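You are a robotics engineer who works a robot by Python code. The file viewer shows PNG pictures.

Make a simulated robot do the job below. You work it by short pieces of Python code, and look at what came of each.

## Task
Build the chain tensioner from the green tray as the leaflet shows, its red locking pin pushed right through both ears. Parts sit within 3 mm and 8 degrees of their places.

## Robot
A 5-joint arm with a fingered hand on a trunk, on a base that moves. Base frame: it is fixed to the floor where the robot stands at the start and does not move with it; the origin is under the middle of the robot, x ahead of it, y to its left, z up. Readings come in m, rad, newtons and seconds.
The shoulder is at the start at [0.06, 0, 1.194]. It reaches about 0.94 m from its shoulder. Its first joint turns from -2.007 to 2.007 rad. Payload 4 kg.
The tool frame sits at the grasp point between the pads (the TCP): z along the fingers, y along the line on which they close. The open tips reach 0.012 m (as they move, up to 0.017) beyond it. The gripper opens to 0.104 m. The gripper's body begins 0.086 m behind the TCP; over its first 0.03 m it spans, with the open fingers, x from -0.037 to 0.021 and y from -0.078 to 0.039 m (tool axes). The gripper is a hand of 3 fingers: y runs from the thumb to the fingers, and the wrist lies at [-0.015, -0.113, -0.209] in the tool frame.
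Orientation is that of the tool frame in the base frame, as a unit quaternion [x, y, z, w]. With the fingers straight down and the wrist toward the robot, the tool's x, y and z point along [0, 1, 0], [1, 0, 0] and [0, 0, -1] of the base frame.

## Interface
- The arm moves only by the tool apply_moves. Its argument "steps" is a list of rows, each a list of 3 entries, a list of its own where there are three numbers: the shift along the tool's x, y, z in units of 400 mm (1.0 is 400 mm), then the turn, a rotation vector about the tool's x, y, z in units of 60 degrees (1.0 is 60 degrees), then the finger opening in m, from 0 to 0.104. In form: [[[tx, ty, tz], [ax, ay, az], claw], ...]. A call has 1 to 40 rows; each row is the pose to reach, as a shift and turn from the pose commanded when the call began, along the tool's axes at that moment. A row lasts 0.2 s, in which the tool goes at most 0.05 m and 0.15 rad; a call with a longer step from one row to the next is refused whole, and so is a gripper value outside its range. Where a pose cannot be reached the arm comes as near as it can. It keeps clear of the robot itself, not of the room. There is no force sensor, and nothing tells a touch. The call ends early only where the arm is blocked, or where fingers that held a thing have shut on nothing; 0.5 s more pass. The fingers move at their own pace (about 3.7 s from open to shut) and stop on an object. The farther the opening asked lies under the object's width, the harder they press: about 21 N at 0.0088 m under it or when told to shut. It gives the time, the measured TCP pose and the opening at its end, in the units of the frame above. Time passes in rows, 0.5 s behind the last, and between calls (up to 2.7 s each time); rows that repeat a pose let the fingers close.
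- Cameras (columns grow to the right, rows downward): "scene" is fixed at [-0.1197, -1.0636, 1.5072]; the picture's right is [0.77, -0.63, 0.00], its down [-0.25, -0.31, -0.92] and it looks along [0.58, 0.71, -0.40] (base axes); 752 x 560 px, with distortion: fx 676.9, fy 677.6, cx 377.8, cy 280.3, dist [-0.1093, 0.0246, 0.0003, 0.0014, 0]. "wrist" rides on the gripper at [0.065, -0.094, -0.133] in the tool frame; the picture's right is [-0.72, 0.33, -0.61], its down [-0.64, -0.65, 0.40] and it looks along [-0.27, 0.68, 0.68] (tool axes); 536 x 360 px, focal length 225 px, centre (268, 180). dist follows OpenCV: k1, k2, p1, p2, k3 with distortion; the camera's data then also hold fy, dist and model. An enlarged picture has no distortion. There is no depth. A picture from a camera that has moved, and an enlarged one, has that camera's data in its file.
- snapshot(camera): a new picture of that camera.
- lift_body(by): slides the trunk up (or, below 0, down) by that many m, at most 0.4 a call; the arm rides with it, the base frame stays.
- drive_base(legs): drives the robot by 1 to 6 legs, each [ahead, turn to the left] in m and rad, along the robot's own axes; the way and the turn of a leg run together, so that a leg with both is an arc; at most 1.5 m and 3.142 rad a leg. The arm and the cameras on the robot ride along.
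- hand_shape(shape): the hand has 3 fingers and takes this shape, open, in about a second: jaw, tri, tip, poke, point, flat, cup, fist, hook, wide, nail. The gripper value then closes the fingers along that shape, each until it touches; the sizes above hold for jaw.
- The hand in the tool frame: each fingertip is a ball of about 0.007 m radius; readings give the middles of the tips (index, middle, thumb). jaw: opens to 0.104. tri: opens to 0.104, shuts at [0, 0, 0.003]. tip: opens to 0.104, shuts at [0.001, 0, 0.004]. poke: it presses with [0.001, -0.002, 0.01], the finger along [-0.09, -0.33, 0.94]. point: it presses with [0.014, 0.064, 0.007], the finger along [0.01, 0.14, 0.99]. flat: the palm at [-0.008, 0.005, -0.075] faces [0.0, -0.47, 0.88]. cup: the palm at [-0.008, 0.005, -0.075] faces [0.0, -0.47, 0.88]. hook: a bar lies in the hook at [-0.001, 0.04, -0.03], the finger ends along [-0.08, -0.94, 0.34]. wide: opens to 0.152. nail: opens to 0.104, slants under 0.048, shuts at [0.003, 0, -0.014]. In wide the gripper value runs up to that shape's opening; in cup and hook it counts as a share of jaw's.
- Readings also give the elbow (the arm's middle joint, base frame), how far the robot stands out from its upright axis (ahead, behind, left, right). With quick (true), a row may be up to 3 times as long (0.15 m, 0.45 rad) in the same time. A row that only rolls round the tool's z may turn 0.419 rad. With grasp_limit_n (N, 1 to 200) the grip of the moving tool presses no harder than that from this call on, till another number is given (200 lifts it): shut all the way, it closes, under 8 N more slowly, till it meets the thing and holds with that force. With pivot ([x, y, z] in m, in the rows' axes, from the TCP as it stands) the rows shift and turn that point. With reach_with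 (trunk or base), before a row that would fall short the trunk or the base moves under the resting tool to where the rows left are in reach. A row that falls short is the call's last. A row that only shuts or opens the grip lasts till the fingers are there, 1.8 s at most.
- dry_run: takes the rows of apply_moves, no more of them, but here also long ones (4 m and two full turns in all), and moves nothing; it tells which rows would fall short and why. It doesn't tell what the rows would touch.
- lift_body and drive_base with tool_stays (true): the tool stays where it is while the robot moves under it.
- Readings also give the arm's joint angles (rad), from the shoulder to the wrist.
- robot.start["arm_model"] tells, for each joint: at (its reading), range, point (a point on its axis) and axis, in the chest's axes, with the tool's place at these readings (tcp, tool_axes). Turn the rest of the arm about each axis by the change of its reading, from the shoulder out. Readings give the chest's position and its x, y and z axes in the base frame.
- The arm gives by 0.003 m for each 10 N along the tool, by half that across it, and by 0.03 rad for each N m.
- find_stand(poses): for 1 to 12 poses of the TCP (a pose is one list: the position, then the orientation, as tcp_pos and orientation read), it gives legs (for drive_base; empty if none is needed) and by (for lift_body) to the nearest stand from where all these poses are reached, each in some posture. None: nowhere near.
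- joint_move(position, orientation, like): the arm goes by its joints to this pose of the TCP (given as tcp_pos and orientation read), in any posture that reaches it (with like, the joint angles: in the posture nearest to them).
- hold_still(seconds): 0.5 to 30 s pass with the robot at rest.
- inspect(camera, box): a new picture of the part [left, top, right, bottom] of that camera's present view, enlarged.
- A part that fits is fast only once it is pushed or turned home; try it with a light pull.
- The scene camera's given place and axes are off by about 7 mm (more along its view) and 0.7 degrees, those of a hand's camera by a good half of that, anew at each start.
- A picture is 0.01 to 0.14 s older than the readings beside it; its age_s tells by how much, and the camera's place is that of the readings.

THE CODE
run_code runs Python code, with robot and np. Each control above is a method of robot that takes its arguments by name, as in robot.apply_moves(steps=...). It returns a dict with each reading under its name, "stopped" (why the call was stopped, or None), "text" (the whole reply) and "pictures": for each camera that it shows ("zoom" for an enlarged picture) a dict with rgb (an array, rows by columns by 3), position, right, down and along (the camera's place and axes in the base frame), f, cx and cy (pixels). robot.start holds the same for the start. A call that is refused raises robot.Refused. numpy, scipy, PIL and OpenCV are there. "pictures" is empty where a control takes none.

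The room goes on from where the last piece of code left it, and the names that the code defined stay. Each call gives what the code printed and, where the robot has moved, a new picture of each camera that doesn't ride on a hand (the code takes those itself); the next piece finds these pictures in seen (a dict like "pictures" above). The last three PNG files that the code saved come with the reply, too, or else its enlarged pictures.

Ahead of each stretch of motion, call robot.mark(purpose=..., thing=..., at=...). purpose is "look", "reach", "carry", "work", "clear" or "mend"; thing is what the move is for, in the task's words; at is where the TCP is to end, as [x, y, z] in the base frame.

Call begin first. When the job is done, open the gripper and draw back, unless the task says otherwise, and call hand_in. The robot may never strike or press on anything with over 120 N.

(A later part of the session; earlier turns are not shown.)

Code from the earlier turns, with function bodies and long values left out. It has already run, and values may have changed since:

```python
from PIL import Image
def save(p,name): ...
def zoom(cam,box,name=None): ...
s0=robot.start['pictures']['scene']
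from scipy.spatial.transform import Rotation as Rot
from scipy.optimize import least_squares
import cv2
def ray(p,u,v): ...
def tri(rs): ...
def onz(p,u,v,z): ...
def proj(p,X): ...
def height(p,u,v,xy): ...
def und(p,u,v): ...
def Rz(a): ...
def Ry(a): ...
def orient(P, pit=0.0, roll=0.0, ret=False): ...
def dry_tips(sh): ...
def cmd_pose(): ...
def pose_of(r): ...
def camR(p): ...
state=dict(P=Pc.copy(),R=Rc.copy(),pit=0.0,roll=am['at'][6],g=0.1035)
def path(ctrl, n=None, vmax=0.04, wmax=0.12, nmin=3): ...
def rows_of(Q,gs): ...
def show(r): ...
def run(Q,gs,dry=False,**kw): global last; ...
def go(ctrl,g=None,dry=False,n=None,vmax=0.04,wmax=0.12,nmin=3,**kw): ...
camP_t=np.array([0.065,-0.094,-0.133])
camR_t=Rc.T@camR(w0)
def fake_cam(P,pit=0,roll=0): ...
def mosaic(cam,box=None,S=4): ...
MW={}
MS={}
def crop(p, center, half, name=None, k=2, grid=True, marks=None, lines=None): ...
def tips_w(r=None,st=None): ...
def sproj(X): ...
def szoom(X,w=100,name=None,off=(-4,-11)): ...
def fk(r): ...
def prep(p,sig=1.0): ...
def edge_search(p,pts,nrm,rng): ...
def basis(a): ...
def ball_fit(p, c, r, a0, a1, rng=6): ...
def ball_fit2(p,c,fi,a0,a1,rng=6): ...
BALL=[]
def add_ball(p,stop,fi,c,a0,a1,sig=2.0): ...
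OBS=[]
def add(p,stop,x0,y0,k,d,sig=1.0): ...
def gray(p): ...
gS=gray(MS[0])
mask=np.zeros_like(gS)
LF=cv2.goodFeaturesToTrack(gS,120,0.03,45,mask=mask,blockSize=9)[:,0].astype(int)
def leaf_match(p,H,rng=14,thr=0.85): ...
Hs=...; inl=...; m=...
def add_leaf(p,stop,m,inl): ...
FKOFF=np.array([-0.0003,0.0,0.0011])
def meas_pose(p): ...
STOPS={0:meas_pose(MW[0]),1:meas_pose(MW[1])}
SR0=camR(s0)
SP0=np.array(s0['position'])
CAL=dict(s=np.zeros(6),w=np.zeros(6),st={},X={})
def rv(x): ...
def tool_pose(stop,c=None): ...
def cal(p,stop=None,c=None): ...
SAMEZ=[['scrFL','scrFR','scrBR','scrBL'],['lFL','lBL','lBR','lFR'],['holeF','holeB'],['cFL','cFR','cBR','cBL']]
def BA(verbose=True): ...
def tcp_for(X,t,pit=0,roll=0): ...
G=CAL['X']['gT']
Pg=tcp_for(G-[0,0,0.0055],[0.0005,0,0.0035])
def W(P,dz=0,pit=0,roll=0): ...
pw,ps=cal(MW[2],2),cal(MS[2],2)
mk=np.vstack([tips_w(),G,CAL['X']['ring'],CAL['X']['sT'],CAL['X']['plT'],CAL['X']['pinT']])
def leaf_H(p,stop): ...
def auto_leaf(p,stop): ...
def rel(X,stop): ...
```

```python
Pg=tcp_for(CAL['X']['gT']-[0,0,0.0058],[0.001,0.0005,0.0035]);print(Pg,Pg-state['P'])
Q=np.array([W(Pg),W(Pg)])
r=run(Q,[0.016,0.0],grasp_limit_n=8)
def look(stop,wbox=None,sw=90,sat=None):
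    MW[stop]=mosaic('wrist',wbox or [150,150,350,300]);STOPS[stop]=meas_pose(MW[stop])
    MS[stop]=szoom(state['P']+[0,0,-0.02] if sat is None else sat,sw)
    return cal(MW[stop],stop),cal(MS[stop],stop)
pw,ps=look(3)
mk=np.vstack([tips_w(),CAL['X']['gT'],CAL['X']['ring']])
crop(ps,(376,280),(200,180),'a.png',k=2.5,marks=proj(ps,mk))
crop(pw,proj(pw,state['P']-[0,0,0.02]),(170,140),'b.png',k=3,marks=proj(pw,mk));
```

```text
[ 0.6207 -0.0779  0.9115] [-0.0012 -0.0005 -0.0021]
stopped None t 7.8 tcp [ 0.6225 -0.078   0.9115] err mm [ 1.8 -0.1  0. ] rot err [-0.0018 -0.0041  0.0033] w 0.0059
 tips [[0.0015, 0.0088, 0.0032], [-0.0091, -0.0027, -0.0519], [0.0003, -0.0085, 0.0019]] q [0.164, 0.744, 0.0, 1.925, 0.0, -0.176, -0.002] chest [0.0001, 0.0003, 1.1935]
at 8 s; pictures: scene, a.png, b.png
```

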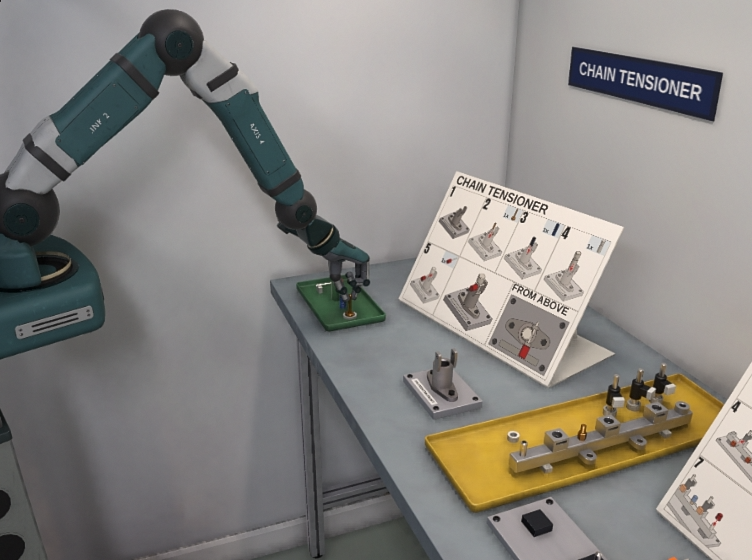

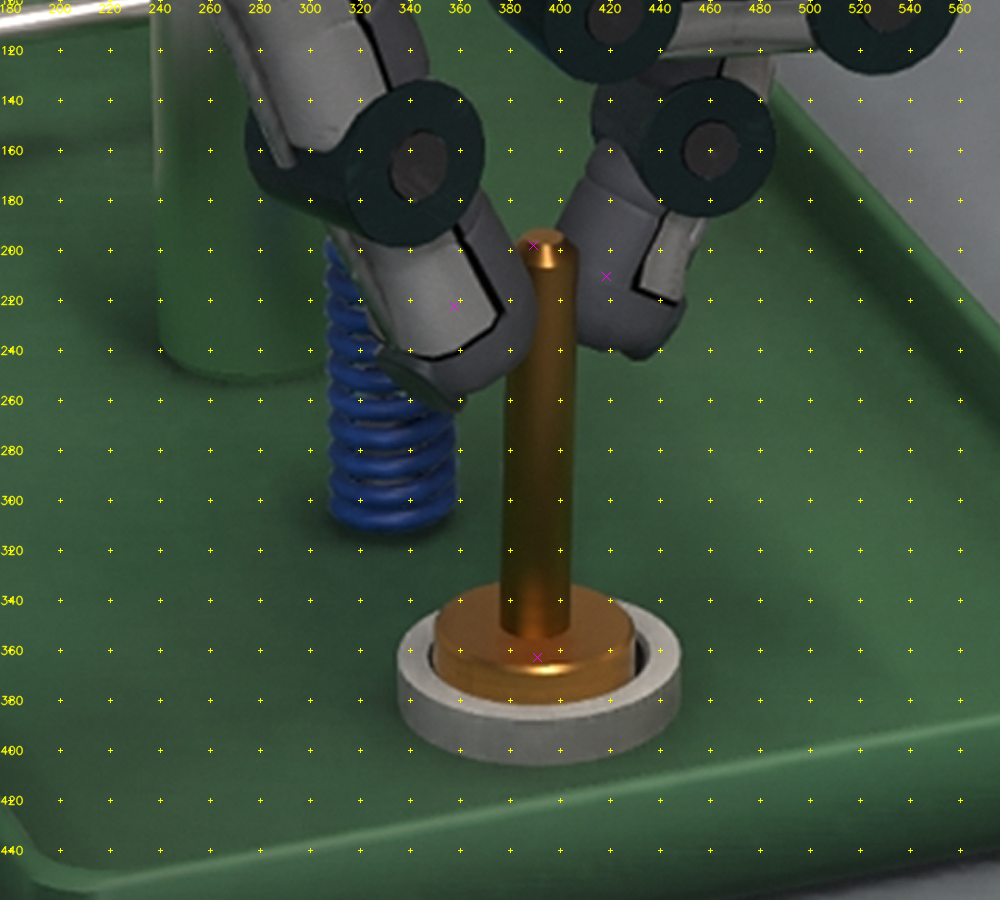

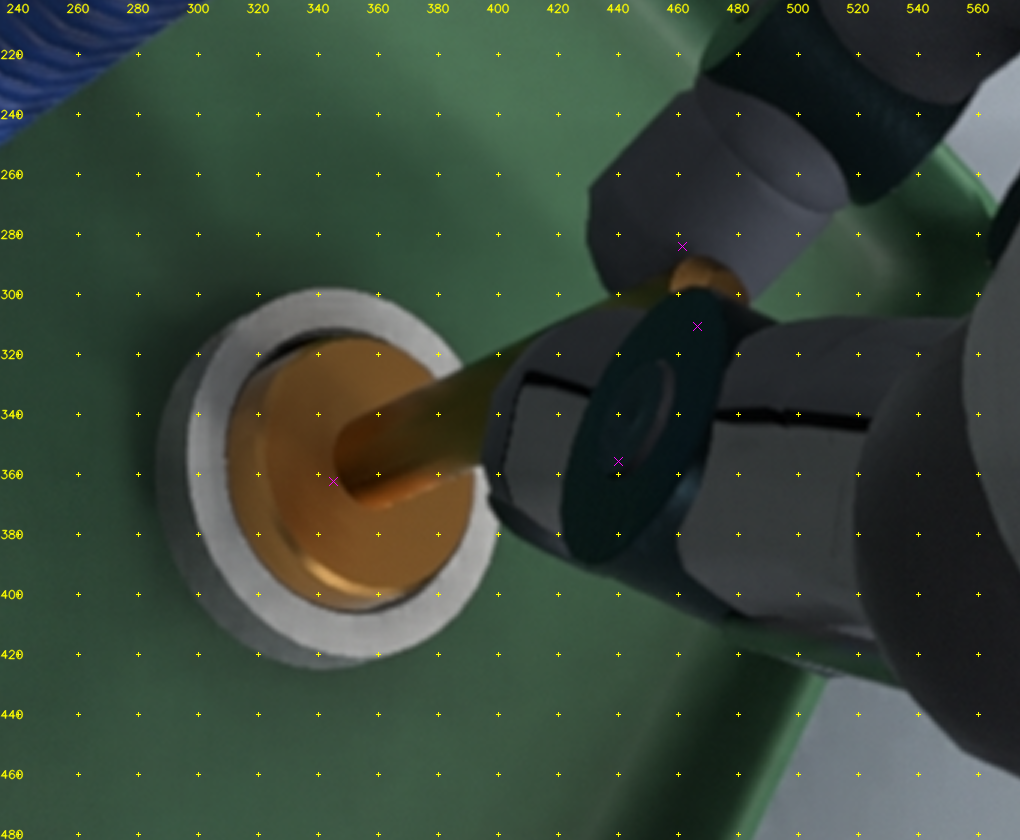

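```python
B=np.array([0.5757,-0.3941,0.921])
Pb=tcp_for([B[0],B[1],0.956],[0.001,-0.0005,0.048]);print(Pb)
robot.mark(purpose='carry',thing='brass spring guide',at=[Pb[0],Pb[1],0.961])
P0=state['P'].copy()
Q1=np.array([W(P0,0.004),W(P0,0.014)])
state_save=dict(state);state['P']=P0+[0,0,0.014]
Q2=path([W(P0,0.10),(Pb[0]+0.02,Pb[1]+0.12,1.04,0,0),W(Pb,0.025),W(Pb)],vmax=0.036)
state.update(state_save)
Q=np.vstack([Q1,Q2]);print(Q[:,:3])
r=run(Q,[0.0]*len(Q))
pw,ps=look(4,[0,0,440,360],sw=100,sat=state['P']-[0,0,0.045])
mk=np.vstack([tips_w()]+[CAL['X'][n] for n in ['holeF','holeB','scrFL','scrFR','scrBR','lFL','lBL','cFL']]+[B])
crop(ps,(376,280),(220,270),'a.png',k=2,marks=proj(ps,mk))
crop(pw,proj(pw,state['P']-[0,0,0.07]),(280,240),'b.png',k=2,marks=proj(pw,mk));
Image.fromarray(MW[4]['rgb']).resize((880,720)).save('c.png')
```

```text
[ 0.5755 -0.3952  1.004 ]
[[ 0.6207 -0.0779  0.9155]
 [ 0.6207 -0.0779  0.9255]
 [ 0.6206 -0.078   0.9314]
 [ 0.6204 -0.08    0.9491]
 [ 0.6191 -0.09    0.9768]
 [ 0.6161 -0.1136  1.0029]
 [ 0.6121 -0.1451  1.0186]
 [ 0.6077 -0.1796  1.0262]
 [ 0.6031 -0.2146  1.0307]
 [ 0.5983 -0.2497  1.034 ]
 [ 0.5933 -0.2849  1.0358]
 [ 0.5879 -0.3201  1.0355]
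 [ 0.5822 -0.355   1.0319]
 [ 0.5775 -0.3827  1.0227]
 [ 0.5756 -0.3943  1.0098]
 [ 0.5755 -0.3952  1.004 ]]
stopped None t 11.5 tcp [ 0.5768 -0.3943  1.0036] err mm [ 1.3  0.9 -0.4] rot err [ 0.0027  0.0035 -0.0002] w 0.0056
 tips [[0.0006, 0.0097, 0.0035], [-0.0086, -0.0035, -0.0558], [0.0011, -0.0088, 0.0032]] q [0.677, 0.714, 0.0, 1.599, 0.0, 0.188, 0.0] chest [-0.0, 0.0001, 1.1935]
at 11 s; pictures: scene, a.png, b.png, c.png
```

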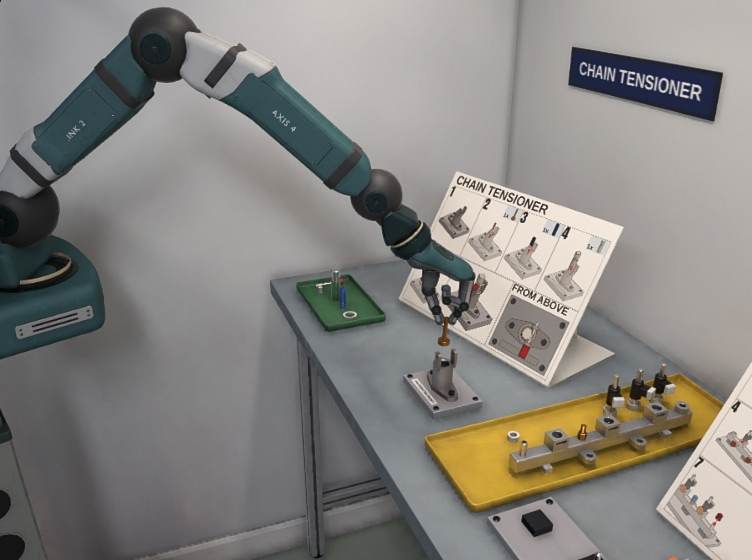

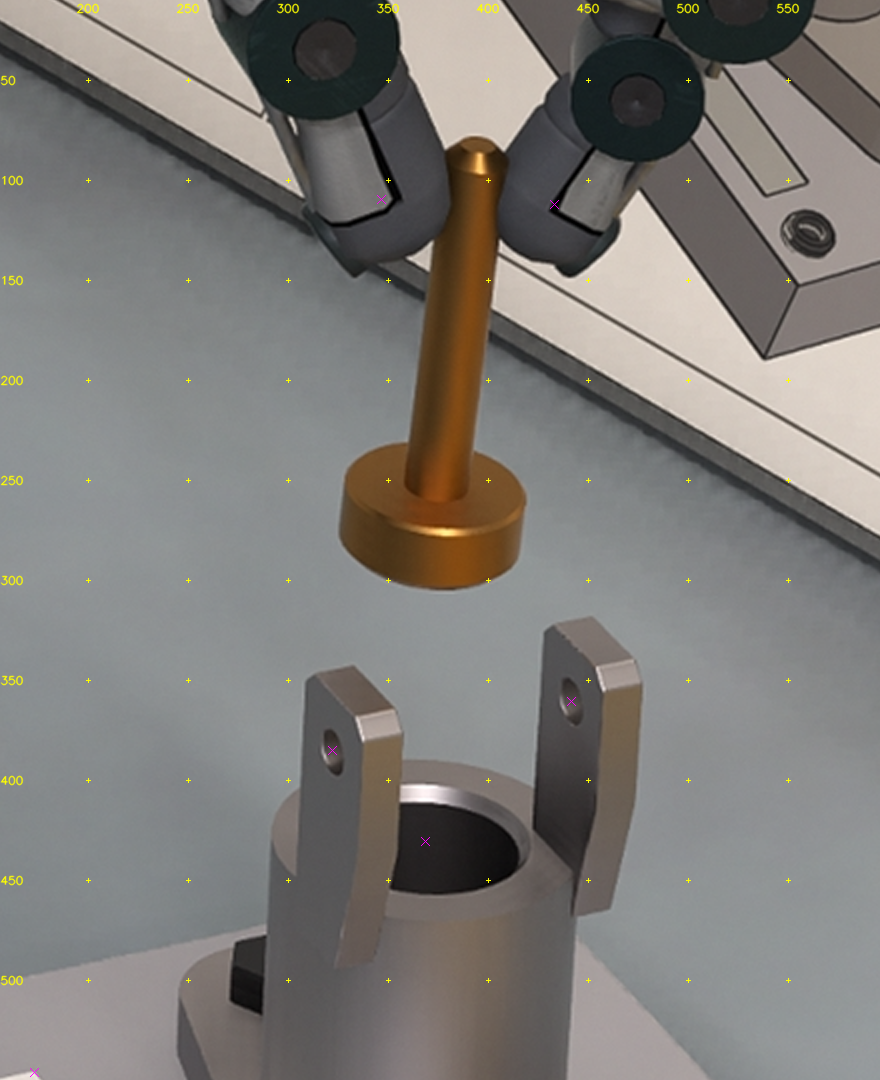

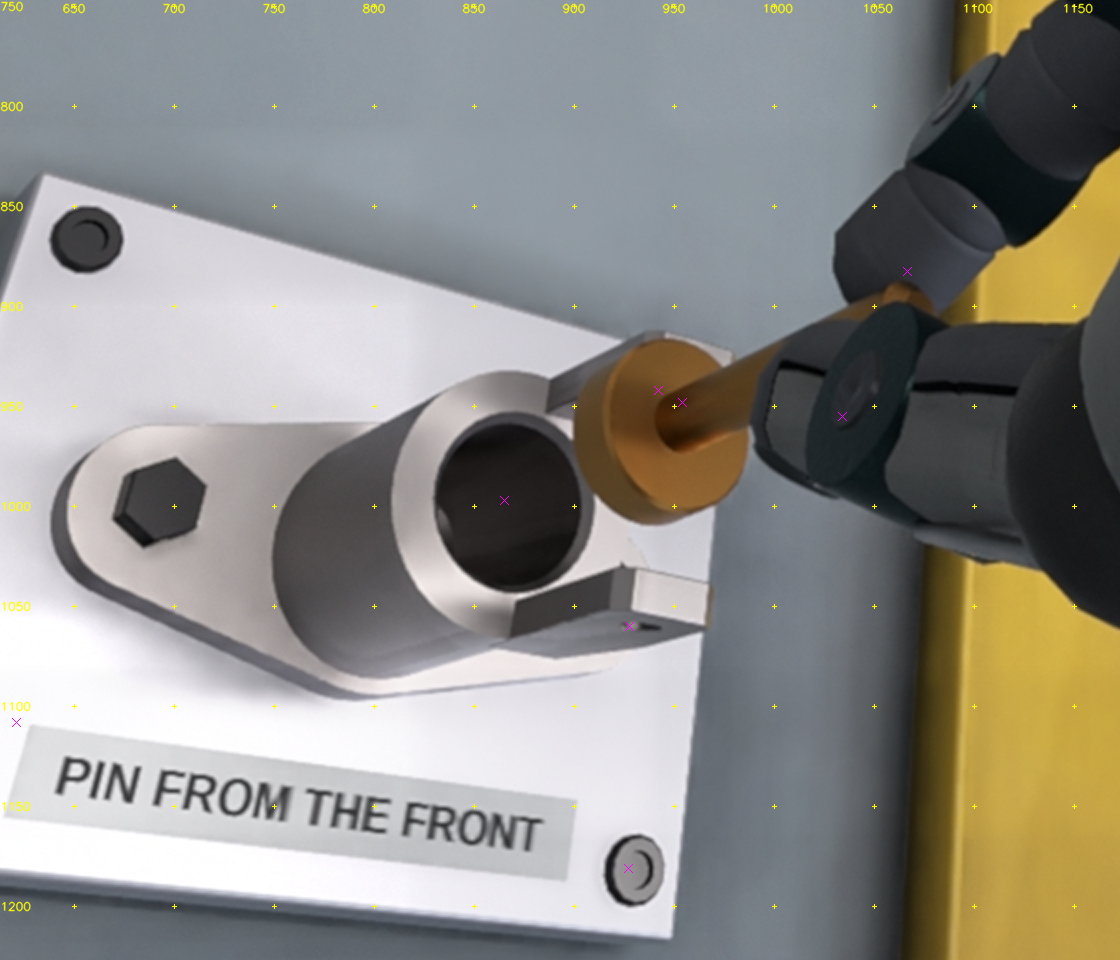

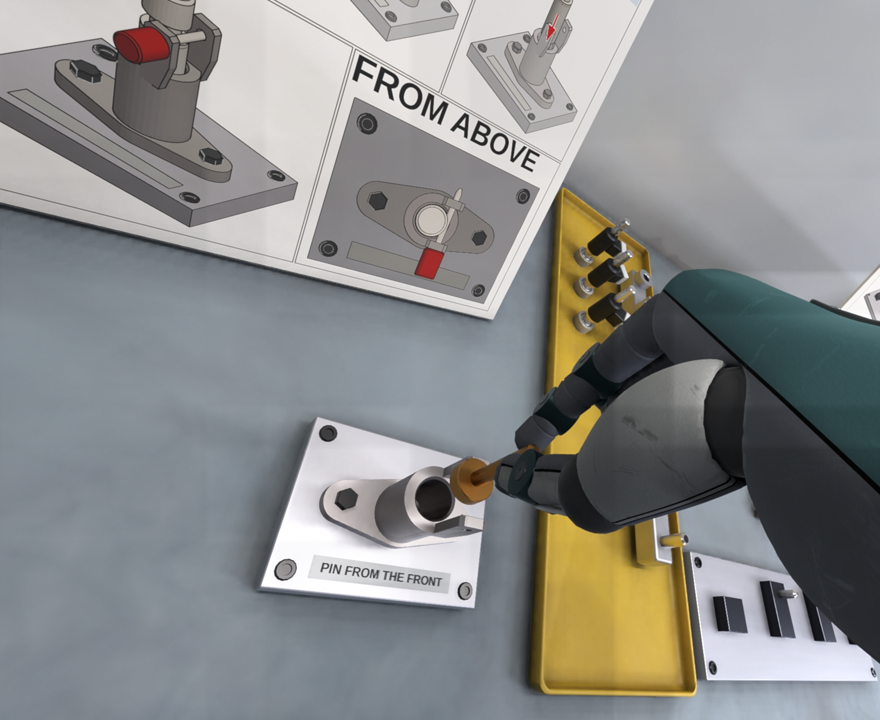

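```python
c=proj(pw,state['P']-[0,0,0.07]);x0,y0=int(c[0]-280),int(c[1]-240);print(x0,y0)
add(MW[4],4,x0,y0,2,dict(scrBL=(90,237),scrFR=(638,870),lBL=(29,724),lFL=(3,817),lBR=(578,799),lFR=(567,881),cBL=(43,173),cFR=(672,938),hexL=(165,495),holeF=(641,626)))
add(MW[0],0,90,270,3,dict(scrBL=(120,217),cBL=(36,170),hexL=(308,381)))
auto_leaf(MW[4],4)
add_ball(MS[4],4,0,(436,110),95,215,3);add_ball(MS[4],4,2,(345,106),-25,85,3)
BALL[:]=[b[:4]+(3.0,) for b in BALL]
BA()
def circ(p,c,a,r,a0=0,a1=360,n=72):
    a,e1,e2=basis(a);th=np.linspace(0,2*np.pi,n,endpoint=False)
    f=lambda t:proj(p,c+r*(np.outer(np.cos(t),e1)+np.outer(np.sin(t),e2)))
    E=f(th);T=f(th+.01)-f(th-.01);N=np.c_[T[:,1],-T[:,0]];N/=np.linalg.norm(N,axis=1)[:,None]
    D=E-proj(p,c);return E,N,(np.degrees(np.arctan2(D[:,1],D[:,0]))-a0)%360<=(a1-a0)
def seg(p,A,B_,n=15):
    E=proj(p,np.linspace(A,B_,n));T=E[-1]-E[0];T/=np.linalg.norm(T);return E,np.tile([T[1],-T[0]],(n,1)),np.ones(n,bool)
def sil(p,A,B_,r,side,n=15):
    a=(B_-A)/np.linalg.norm(B_-A);d=p['position']-A;d=d-a*(d@a);L=np.linalg.norm(d);d/=L
    o=r*(d*r/L+side*np.cross(a,d)*np.sqrt(1-(r/L)**2));return seg(p,A+o,B_+o,n)
def mfit(model,x0,views,rngs=(8,4,2.5),prior=None,gmin=5):
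    x=np.array(x0,float);x0=x.copy()
    for rng in rngs:
        T=[]
        for i,p in enumerate(views):
            pr=model(x,p,i);E,N,ok=[np.concatenate([q[j] for q in pr]) for j in range(3)]
            s,g=edge_search(p,E,N,rng);T.append((E+s[:,None]*N,N,ok&(g>gmin)))
        def f(y):
            out=[(((np.concatenate([q[0] for q in model(y,p,i)])-T[i][0])*T[i][1]).sum(1))[T[i][2]] for i,p in enumerate(views)]
            if prior is not None: out.append((y-x0)/prior)
            return np.concatenate(out)
        so=least_squares(f,x,loss='cauchy',f_scale=1.0 if rng>3 else 0.6,x_scale=0.001);x=so.x
    print('fit n',len(so.fun),'med',np.median(np.abs(so.fun)).round(2));return x
def lines_of(pr):
    L=[]
    for E,N,ok in pr:
        L+=[E[i:i+2] for i in range(len(E)-1) if ok[i] and ok[i+1]]
    return L
pw,ps=cal(MW[4],4),cal(MS[4],4)
Z=np.array([0,0,1.])
def m_body(x,p,i):
    c=x[:3];arc=[((100,290),(20,300)),((15,105),(-100,115)),((100,260),(100,260))][i]
    return [circ(p,c,Z,x[3],*arc[0]),circ(p,c,Z,x[4],*arc[1]),sil(p,c-Z*0.016,c-Z*0.030,x[3],1),sil(p,c-Z*0.016,c-Z*0.030,x[3],-1)]+([circ(p,c-Z*x[6],Z,x[5],-110,-5)] if i==1 else [circ(p,c-Z*x[6],Z,x[5],-90,90)] if i==0 else [circ(p,c-Z*x[6],Z,x[5],170,290)])
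X=CAL['X'];b0=np.mean([X[n] for n in SAMEZ[0]],0);print('screw mid',b0)
xb=mfit(m_body,[b0[0],b0[1],X['holeF'][2]-0.020,0.017,0.0117,0.0105,0.002],[pw,ps,cal(MW[0],0)],rngs=(4,2.5,2));print(xb)
def m_guide(x,p,i):
    c=x[:3];a=np.array([x[3],x[4],1]);a/=np.linalg.norm(a)
    if p['cam']=='scene': return [sil(p,c+a*0.008,c+a*0.028,x[5],1),sil(p,c+a*0.008,c+a*0.028,x[5],-1),circ(p,c,a,x[6],185,235),circ(p,c,a,x[6],315,360),circ(p,c-a*x[7],a,x[6],20,170),sil(p,c-a*.001,c-a*.006,x[6],1,6),sil(p,c-a*.001,c-a*.006,x[6],-1,6)]
    return [sil(p,c+a*0.020,c+a*0.036,x[5],-1),sil(p,c+a*0.002,c+a*0.009,x[5],-1,6),circ(p,c,a,x[6],10,70),circ(p,c,a,x[6],245,300),circ(p,c-a*x[7],a,x[6],80,135)]
g0=tri([ray(ps,374,253),ray(pw,x0+676/2,y0+424/2)]);print(g0)
xg=mfit(m_guide,list(g0[0])+[0.06,-0.05,0.0035,0.01,0.008],[pw,ps],rngs=(5,3,2));print(xg)
crop(ps,(376,280),(220,270),'a.png',k=2,lines=lines_of(m_guide(xg,ps,1)+m_body(xb,ps,1)))
crop(pw,(940,980),(180,130),'b.png',k=3,lines=lines_of(m_guide(xg,pw,0)+m_body(xb,pw,0)));
```

```text
613 747
46 44
44 44
scene 4 0 [433.4084 111.0256] 0.47
scene 4 2 [343.6384 105.0421] 0.38
scene [ 0.002  -0.0045  0.001  -0.0159  0.0072  0.0007] [0.0013 0.0016 0.0014 0.0013 0.0013 0.0013]
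wrist [ 0.007  -0.0022 -0.0039 -0.003  -0.005   0.0012] [0.0004 0.0004 0.0004 0.0018 0.0013 0.0016]
{0: [-0.1, -0.1, 0.1, -0.8, 0.0, -0.7], 1: [-0.2, -0.1, -0.7, 0.6, 2.0, -0.4], 2: [0.4, -0.1, 0.7, -0.1, -1.2, 0.0], 3: [0.0, 0.0, -0.0, 0.0, 0.0, 0.0], 4: [0.0, 0.4, -0.1, 0.1, 0.3, 1.0]}
rms [('scene', 0, 0.15), ('wrist', 0, 0.39), ('wrist', 1, 0.11), ('wrist', 2, 0.16), ('wrist', 4, 0.09)]
balls [[0.4, -0.8], [-0.1, 1.3], [0.3, 0.5], [-0.5, 0.2], [-0.5, -0.6], [-0.1, -0.4], [-0.1, -0.1], [0.7, 1.8], [-1.1, -0.6], [0.2, -0.4], [0.7, 0.0], [-0.2, -0.5], [-0.7, -0.1], [0.7, -1.2], [-1.0, -0.3], [0.2, 0.8]]
cBL [ 0.6351 -0.3516  0.8733] [0.6 0.5 0.6]
cBR [ 0.5996 -0.4652  0.8734] [0.7 0.6 0.6]
cFL [ 0.5504 -0.3249  0.8733] [0.5 0.5 0.6]
cFR [ 0.515  -0.4384  0.8734] [0.5 0.5 0.5]
gT [ 0.6215 -0.0771  0.9137] [0.5 0.4 0.6]
hexL [ 0.586  -0.3626  0.8861] [0.6 0.5 1. ]
hexR [ 0.5651 -0.4273  0.886 ] [0.6 0.6 0.6]
holeB [ 0.584  -0.4075  0.9418] [0.6 0.5 0.5]
holeF [ 0.5564 -0.3987  0.9418] [0.4 0.5 0.5]
lBL [ 0.5609 -0.3485  0.8739] [0.5 0.5 0.5]
lBR [ 0.537 -0.425  0.874] [0.5 0.5 0.5]
lFL [ 0.5506 -0.3454  0.8739] [0.5 0.5 0.5]
lFR [ 0.5265 -0.4217  0.874 ] [0.5 0.5 0.5]
pinT [0.6333 0.0616 0.8805] [0.7 0.6 0.8]
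plT [0.647  0.0055 0.9336] [0.6 0.5 0.7]
r1 [0.6336 0.0509 0.8785] [0.6 0.5 0.8]
r2 [0.641  0.0486 0.8783] [0.7 0.5 0.8]
r3 [0.6338 0.0512 0.8644] [0.6 0.5 0.8]
r4 [0.641  0.0487 0.8644] [0.7 0.5 0.8]
ring [ 0.6213 -0.0771  0.8687] [0.5 0.4 0.6]
sT [ 0.6346 -0.036   0.9079] [0.5 0.4 0.6]
scrBL [ 0.6248 -0.357   0.8754] [0.6 0.5 0.6]
scrBR [ 0.5942 -0.4543  0.8754] [0.7 0.6 0.6]
scrFL [ 0.5562 -0.3353  0.8755] [0.5 0.5 0.6]
scrFR [ 0.5256 -0.4328  0.8754] [0.5 0.5 0.5]
screw mid [ 0.5752 -0.3949  0.8754]
fit n 357 med 0.23
[ 0.5753 -0.395   0.9216  0.017   0.0114  0.0103  0.0016]
(array([ 0.5761, -0.3928,  0.9649]), [np.float64(0.00011717317046849129), np.float64(0.00011717317046851288)])
fit n 148 med 0.24
[ 0.576  -0.393   0.9648  0.0395 -0.0486  0.0034  0.0098  0.0068]
at 11 s; pictures: a.png, b.png
```

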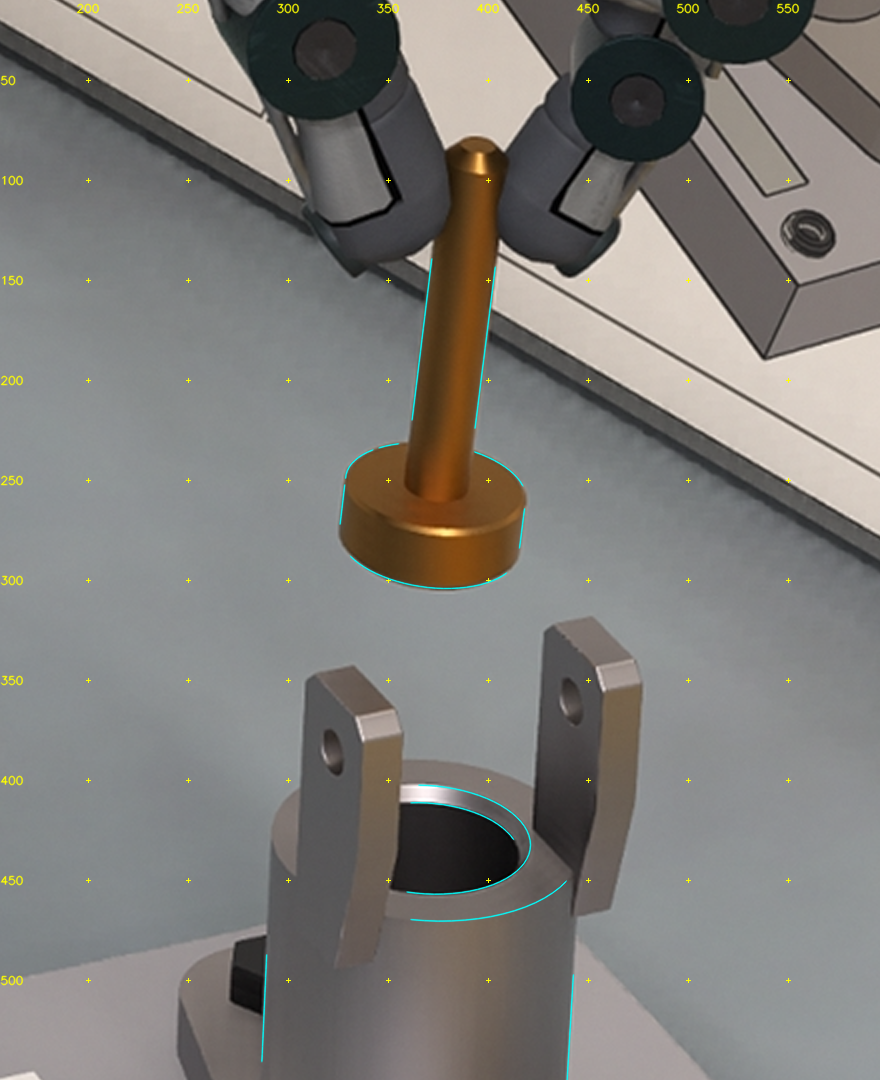

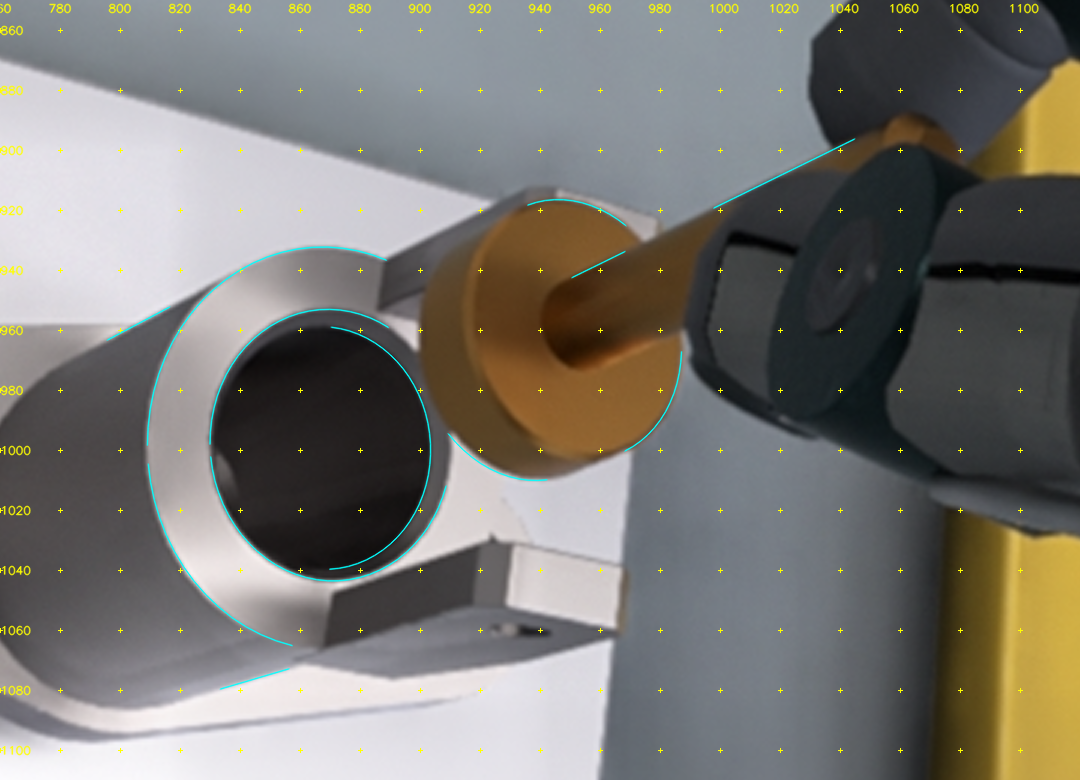

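```python
B=xb[:3].copy()
def in_cmd(X): return (np.asarray(X)-state['P'])@state['R']
def solve_pose(t,a_t,X,a_w,x0=None):
    def f(x):
        R=orient(x[:3],x[3],x[4]);return np.r_[x[:3]+R@t-X,(R@a_t-a_w)*0.1]
    so=least_squares(f,x0 if x0 is not None else list(state['P'])+[state['pit'],state['roll']],xtol=1e-12,ftol=1e-14,gtol=1e-14);return so.x
ag=np.array([xg[3],xg[4],1]);ag/=np.linalg.norm(ag)
t_g=in_cmd(xg[:3]-ag*0.0072);a_g=ag@state['R'];print(t_g,a_g)
Q=np.array([solve_pose(t_g,a_g,[B[0],B[1],z],Z) for z in (0.954,0.946,0.936,0.928,0.9245)]);print(Q)
r=run(Q,[0.0]*len(Q))
pw,ps=look(5,[120,180,320,340],sw=100,sat=B+[0,0,0.025])
c0=state['P']+state['R']@t_g+Z*0.0072
def m_guide2(x,p,i):
    c=x[:3];a=np.array([x[3],x[4],1]);a/=np.linalg.norm(a)
    if p['cam']=='scene': return [sil(p,c+a*0.008,c+a*0.028,.0034,1),sil(p,c+a*0.008,c+a*0.028,.0034,-1),circ(p,c,a,.0098,315,360),circ(p,c-a*.0068,a,.0098,20,100),sil(p,c-a*.001,c-a*.006,.0098,1,6)]
    return [sil(p,c+a*0.020,c+a*0.036,.0034,-1),sil(p,c+a*0.002,c+a*0.009,.0034,-1,6),circ(p,c,a,.0098,10,70),circ(p,c,a,.0098,245,300),circ(p,c-a*.0068,a,.0098,80,230)]
xg2=mfit(m_guide2,list(c0)+[0,0],[pw,ps],rngs=(6,3,2));print(xg2,(xg2[:3]-c0)*1e3)
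crop(ps,(376,280),(180,200),'a.png',k=2.5,lines=lines_of(m_guide2(xg2,ps,1)+m_body(xb,ps,1)))
crop(pw,proj(pw,c0),(180,130),'b.png',k=3,lines=lines_of(m_guide2(xg2,pw,0)+m_body(xb,pw,0)[:2]));
```

```text
[ 0.0021 -0.0014  0.0464] [-0.013   0.0611 -0.998 ]
[[ 0.5733 -0.3953  1.0004 -0.0613 -0.0201]
 [ 0.5733 -0.3953  0.9924 -0.0613 -0.0201]
 [ 0.5733 -0.3953  0.9824 -0.0613 -0.0201]
 [ 0.5733 -0.3953  0.9744 -0.0613 -0.0201]
 [ 0.5733 -0.3953  0.9709 -0.0613 -0.0201]]
stopped None t 13.0 tcp [ 0.5735 -0.3951  0.9709] err mm [ 0.2  0.2 -0. ] rot err [-0.0008 -0.0014  0.0014] w 0.0046
 tips [[0.0011, 0.0089, 0.0038], [-0.0075, -0.0036, -0.058], [0.001, -0.0078, 0.0027]] q [0.677, 0.757, 0.0, 1.665, 0.0, 0.01, -0.021] chest [-0.0, 0.0002, 1.1935]
fit n 112 med 0.41
[ 0.5755 -0.3959  0.9314 -0.0092  0.0304] [ 0.1474 -0.9072 -0.2633]
at 13 s; pictures: scene, a.png, b.png
```

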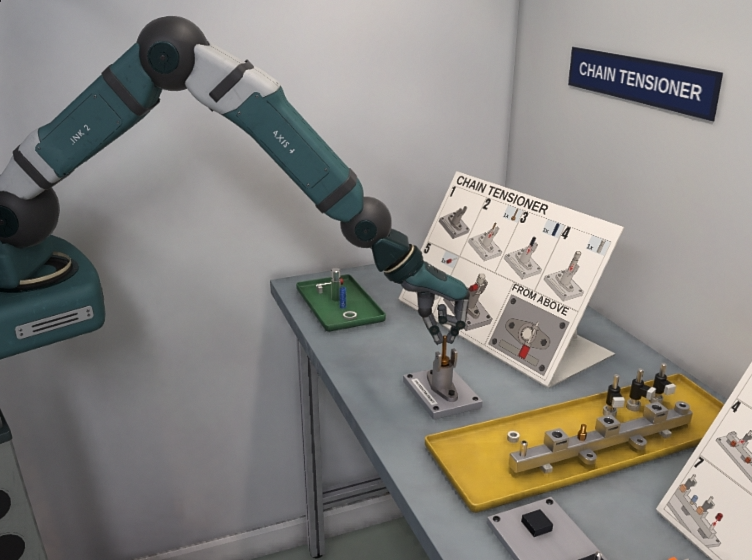

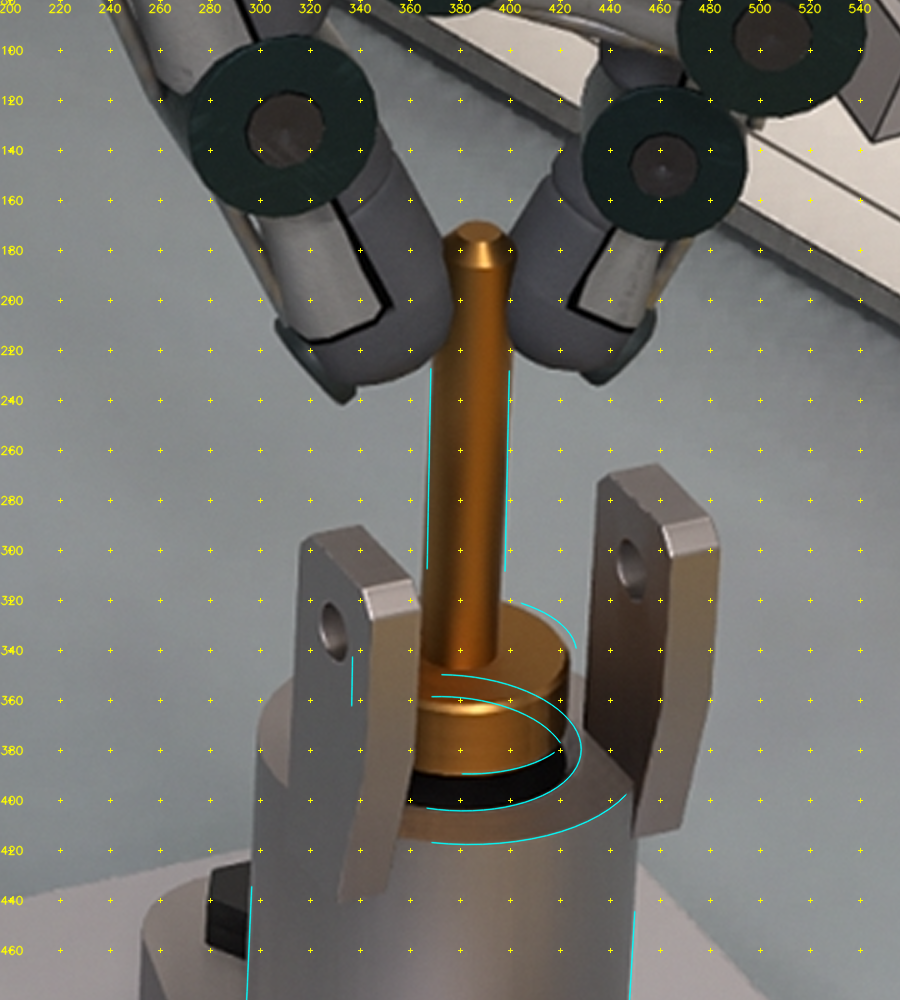

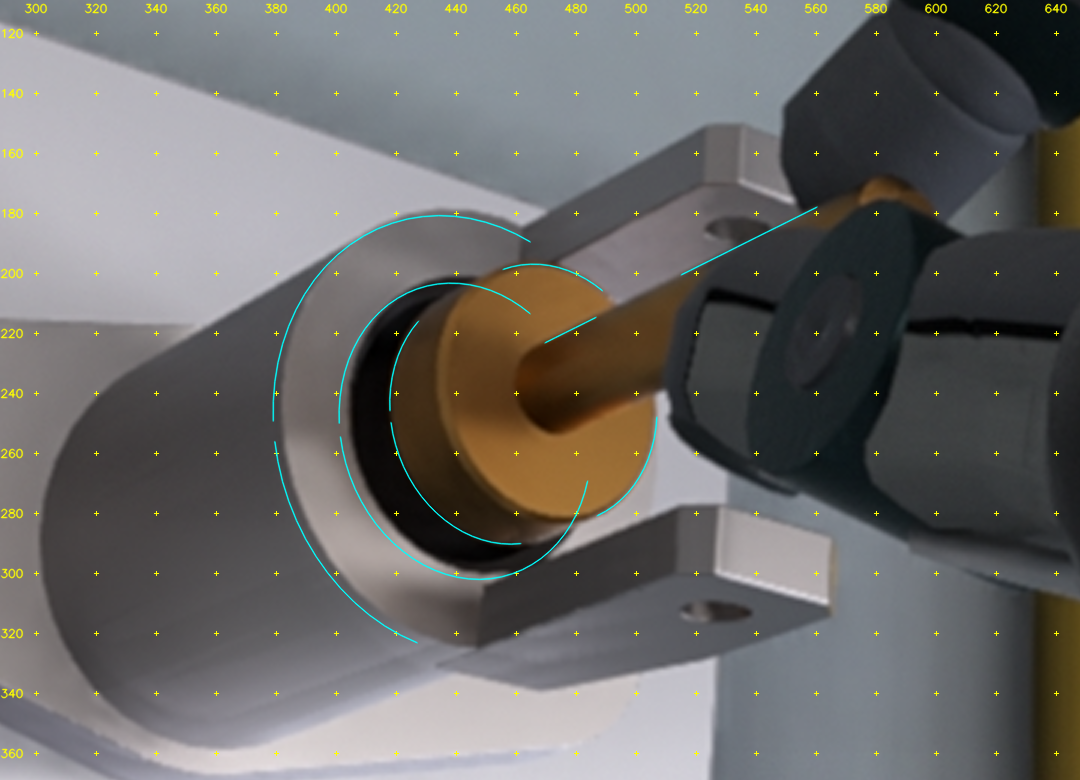

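```python
X=CAL['X'];vv=(X['scrFL']+X['scrBL']-X['scrFR']-X['scrBR']);uu=(X['scrBL']+X['scrBR']-X['scrFL']-X['scrFR'])
YAW=(np.arctan2(vv[1],vv[0])-np.pi/2)*0.65+0.35*np.arctan2(uu[1],uu[0]);print(np.degrees([YAW,np.arctan2(vv[1],vv[0])-np.pi/2,np.arctan2(uu[1],uu[0])]))
RBd=Rz(YAW);U,V=RBd[:,0],RBd[:,1]
def bw(u,v,z): return B+RBd@np.array([u,v,z])*1e-3
def wb_(X): return (np.asarray(X)-B)@RBd*1e3
print({n:wb_(X[n]).round(1).tolist() for n in ['holeF','holeB','cFL','cBR','scrFL','lFL','lBR']})
def m_loc(p):
    return [circ(p,B,Z,xb[3],100,280),circ(p,B,Z,xb[4],90,260),sil(p,B-Z*.004,B-Z*.035,xb[3],-1),
      seg(p,bw(-17,-2.2,2),bw(-17,-2.2,23)),seg(p,bw(-12,-2.2,2),bw(-12,-2.2,23)),seg(p,bw(17,-2.2,4),bw(17,-2.2,23)),seg(p,bw(12,-2.2,8),bw(12,-2.2,23)),
      circ(p,bw(-17,-9.2,20.2),U,0.0025,n=20),seg(p,bw(44.5,55,-48.2),bw(44.5,10,-48.2),20)]
def localize(stop,model=m_loc,rngs=(6,3,2)):
    def mod(x,p,i):
        c=dict(CAL);c['st']={stop:x};return model(cal(MW[stop],stop,c))
    x=mfit(mod,np.zeros(6),[cal(MW[stop],stop)],rngs=rngs,prior=np.array([.0006]*3+[.001]*3));CAL['st'][stop]=x;print('loc',x*1e3,'tool-cmd',(tool_pose(stop)[0]-MW[stop]['state']['P'])*1e3)
    return cal(MW[stop],stop)
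pw=localize(5)
def m_guide2(x,p,i):
    c=x[:3];a=np.array([x[3],x[4],1]);a/=np.linalg.norm(a)
    if p['cam']=='scene': return [sil(p,c+a*0.012,c+a*0.028,.0034,1),sil(p,c+a*0.008,c+a*0.028,.0034,-1),circ(p,c,a,.0098,315,360),circ(p,c-a*.0068,a,.0098,20,100),sil(p,c-a*.001,c-a*.006,.0098,-1,6)]
    return [sil(p,c+a*0.020,c+a*0.036,.0034,-1),sil(p,c+a*0.002,c+a*0.009,.0034,-1,6),circ(p,c,a,.0098,10,70),circ(p,c,a,.0098,245,300),circ(p,c-a*.0068,a,.0098,80,230)]
xg2=mfit(m_guide2,list(c0)+[0,0],[pw,ps],rngs=(5,3,2));print(xg2,wb_(xg2[:3]))
crop(ps,(376,280),(180,200),'a.png',k=2.5,lines=lines_of(m_guide2(xg2,ps,1)+m_loc(ps)[3:]+[seg(ps,bw(-17,-4,27.2),bw(-17,-14,27.2)),seg(ps,bw(-17,-16.2,10),bw(-17,-16.2,25))]))
crop(pw,proj(pw,c0),(180,130),'b.png',k=3,lines=lines_of(m_guide2(xg2,pw,0)+m_loc(pw)));
```

```text
[-17.4593 -17.4529 -17.4712]
{'holeF': [-16.9, -9.3, 20.2], 'holeB': [12.0, -9.3, 20.2], 'cFL': [-44.8, 59.3, -48.3], 'cBR': [44.3, -59.7, -48.2], 'scrFL': [-36.1, 51.2, -46.1], 'lFL': [-38.5, 39.9, -47.7], 'lBR': [-27.6, -40.1, -47.6]}
fit n 178 med 0.26
loc [-0.4168  0.8492 -0.0037 -0.2472 -0.2273 -5.4542] tool-cmd [-0.0772  1.0964  0.2721]
fit n 132 med 0.25
[ 0.5752 -0.3954  0.9311  0.0013  0.0028] [-0.0464 -0.4164  9.5301]
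at 13 s; pictures: a.png, b.png
```

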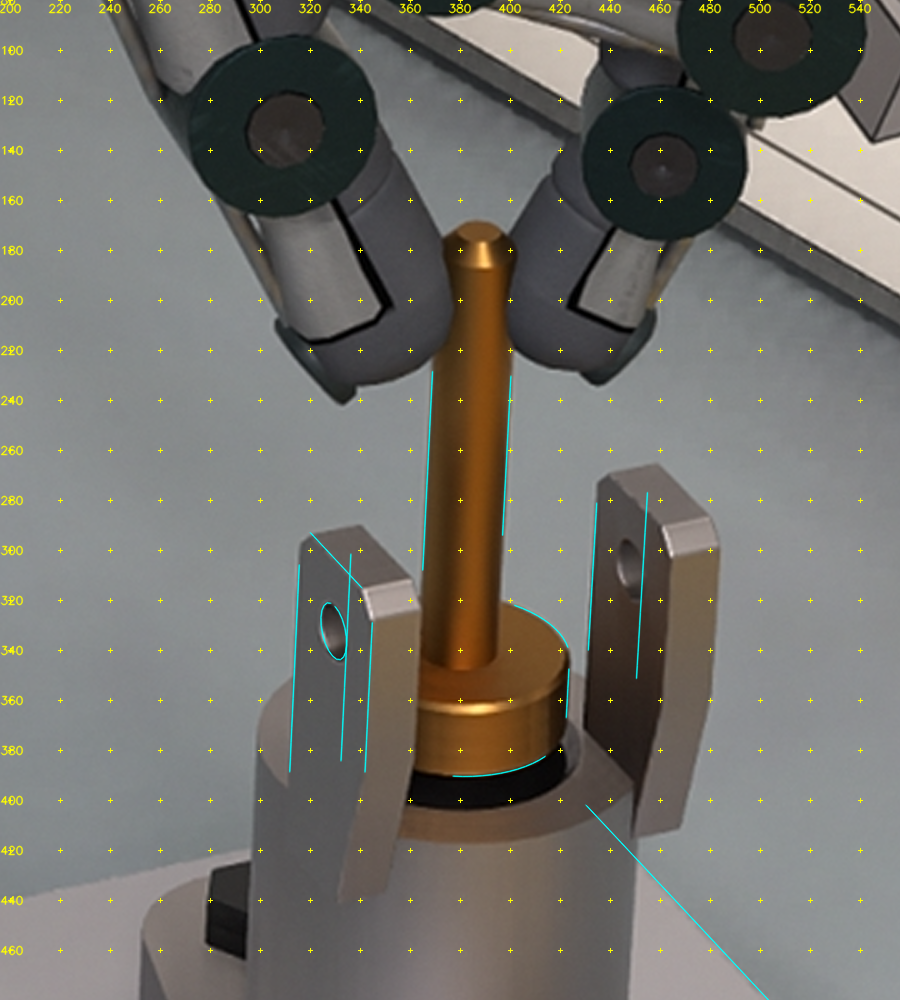

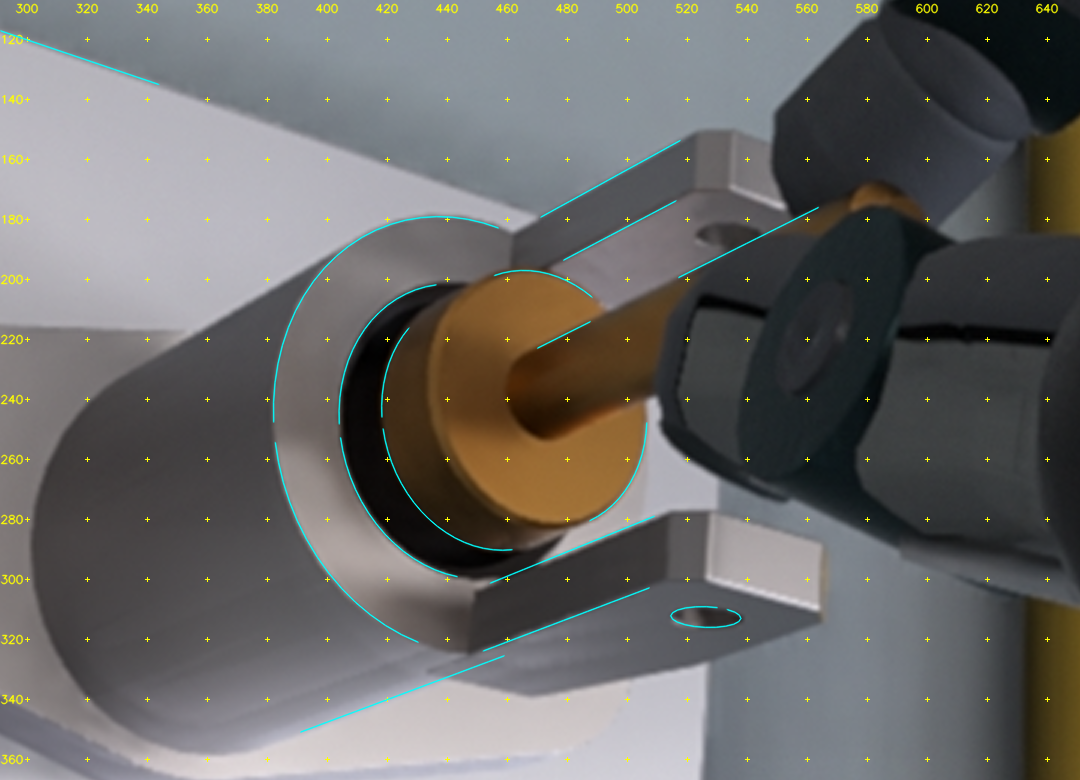

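```python
def m_loc(p):
    return [circ(p,B,Z,xb[3],100,280),circ(p,B,Z,xb[4],90,260),sil(p,B-Z*.004,B-Z*.035,xb[3],1),
      seg(p,bw(-17,-2.2,2),bw(-17,-2.2,23)),seg(p,bw(-12,-2.2,2),bw(-12,-2.2,23)),seg(p,bw(17,-2.2,4),bw(17,-2.2,23)),seg(p,bw(12,-2.2,8),bw(12,-2.2,23)),
      circ(p,bw(-17,-9.2,20.2),U,0.0025,n=20),seg(p,bw(44.5,55,-48.2),bw(44.5,10,-48.2),20)]
pw=localize(5);xg2=mfit(m_guide2,xg2,[pw,ps],rngs=(5,3,2));print(xg2,wb_(xg2[:3]))
def here(d=(0,0,0)): return np.r_[state['P']+np.array(d),state['pit'],state['roll']]
dxy=(B-xg2[:3])[:2];assert np.linalg.norm(dxy)<0.001
r=run(np.array([here([*dxy,-0.002]),here([*dxy,-0.006]),here([*dxy,-0.0095])]),[0.0]*3)
p=szoom(B+[0,0,0.02],70,'a.png')
```

```text
fit n 178 med 0.26
loc [-0.4168  0.8492 -0.0037 -0.2472 -0.2273 -5.4542] tool-cmd [-0.0772  1.0964  0.2721]
fit n 132 med 0.27
[ 0.5752 -0.3954  0.9311  0.0013  0.0026] [-0.0468 -0.4152  9.5328]
stopped None t 14.1 tcp [ 0.5743 -0.3953  0.9602] err mm [ 0.9 -0.4 -1.2] rot err [-0.0008 -0.0014  0.0008] w 0.0052
 tips [[0.0011, 0.0089, 0.0038], [-0.0075, -0.0036, -0.058], [0.001, -0.0078, 0.0027]] q [0.677, 0.778, 0.0, 1.662, 0.0, -0.007, -0.021] chest [-0.0, 0.0001, 1.1935]
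at 14 s; pictures: scene, a.png
```

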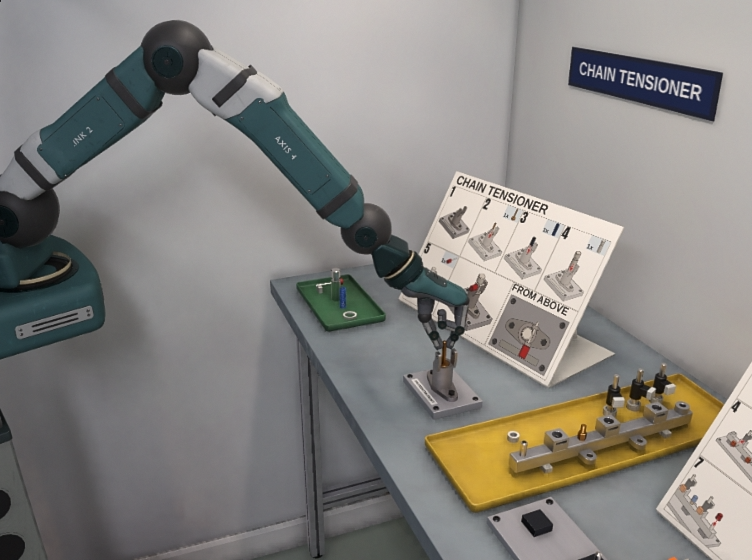

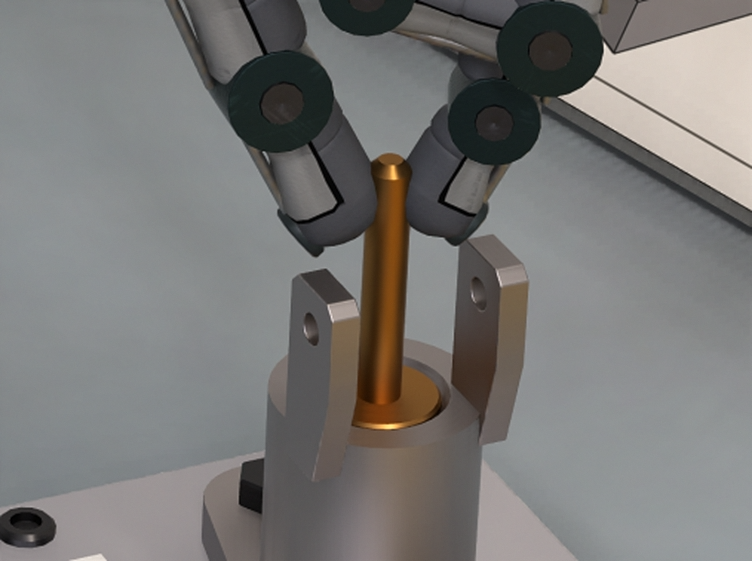

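```python
robot.mark(purpose='clear',thing='brass spring guide',at=state['P'].tolist())
r=run(np.array([here()]),[0.014])
pw,ps=look(6,[120,180,320,340],sw=70,sat=B+[0,0,0.015])
pw=localize(6)
mk=np.array([bw(0,0,z) for z in (0,5,10,15)])
crop(ps,(376,280),(250,220),'a.png',k=2,marks=proj(ps,mk))
crop(pw,proj(pw,B),(180,130),'b.png',k=3,marks=proj(pw,mk));
```

```text
stopped None t 15.4 tcp [ 0.5743 -0.3953  0.9605] err mm [ 0.9 -0.4 -0.9] rot err [-0.0008 -0.0014  0.0008] w 0.0138
 tips [[0.0007, 0.014, 0.0039], [-0.0086, -0.0047, -0.0493], [0.0002, -0.0141, 0.0022]] q [0.677, 0.778, 0.0, 1.662, 0.0, -0.007, -0.021] chest [0.0001, 0.0002, 1.1935]
fit n 153 med 0.26
loc [-0.614   0.7508  0.4441 -0.1604 -4.3879 -0.1746] tool-cmd [-0.0925  0.6809  0.1492]
at 15 s; pictures: scene, a.png, b.png
```

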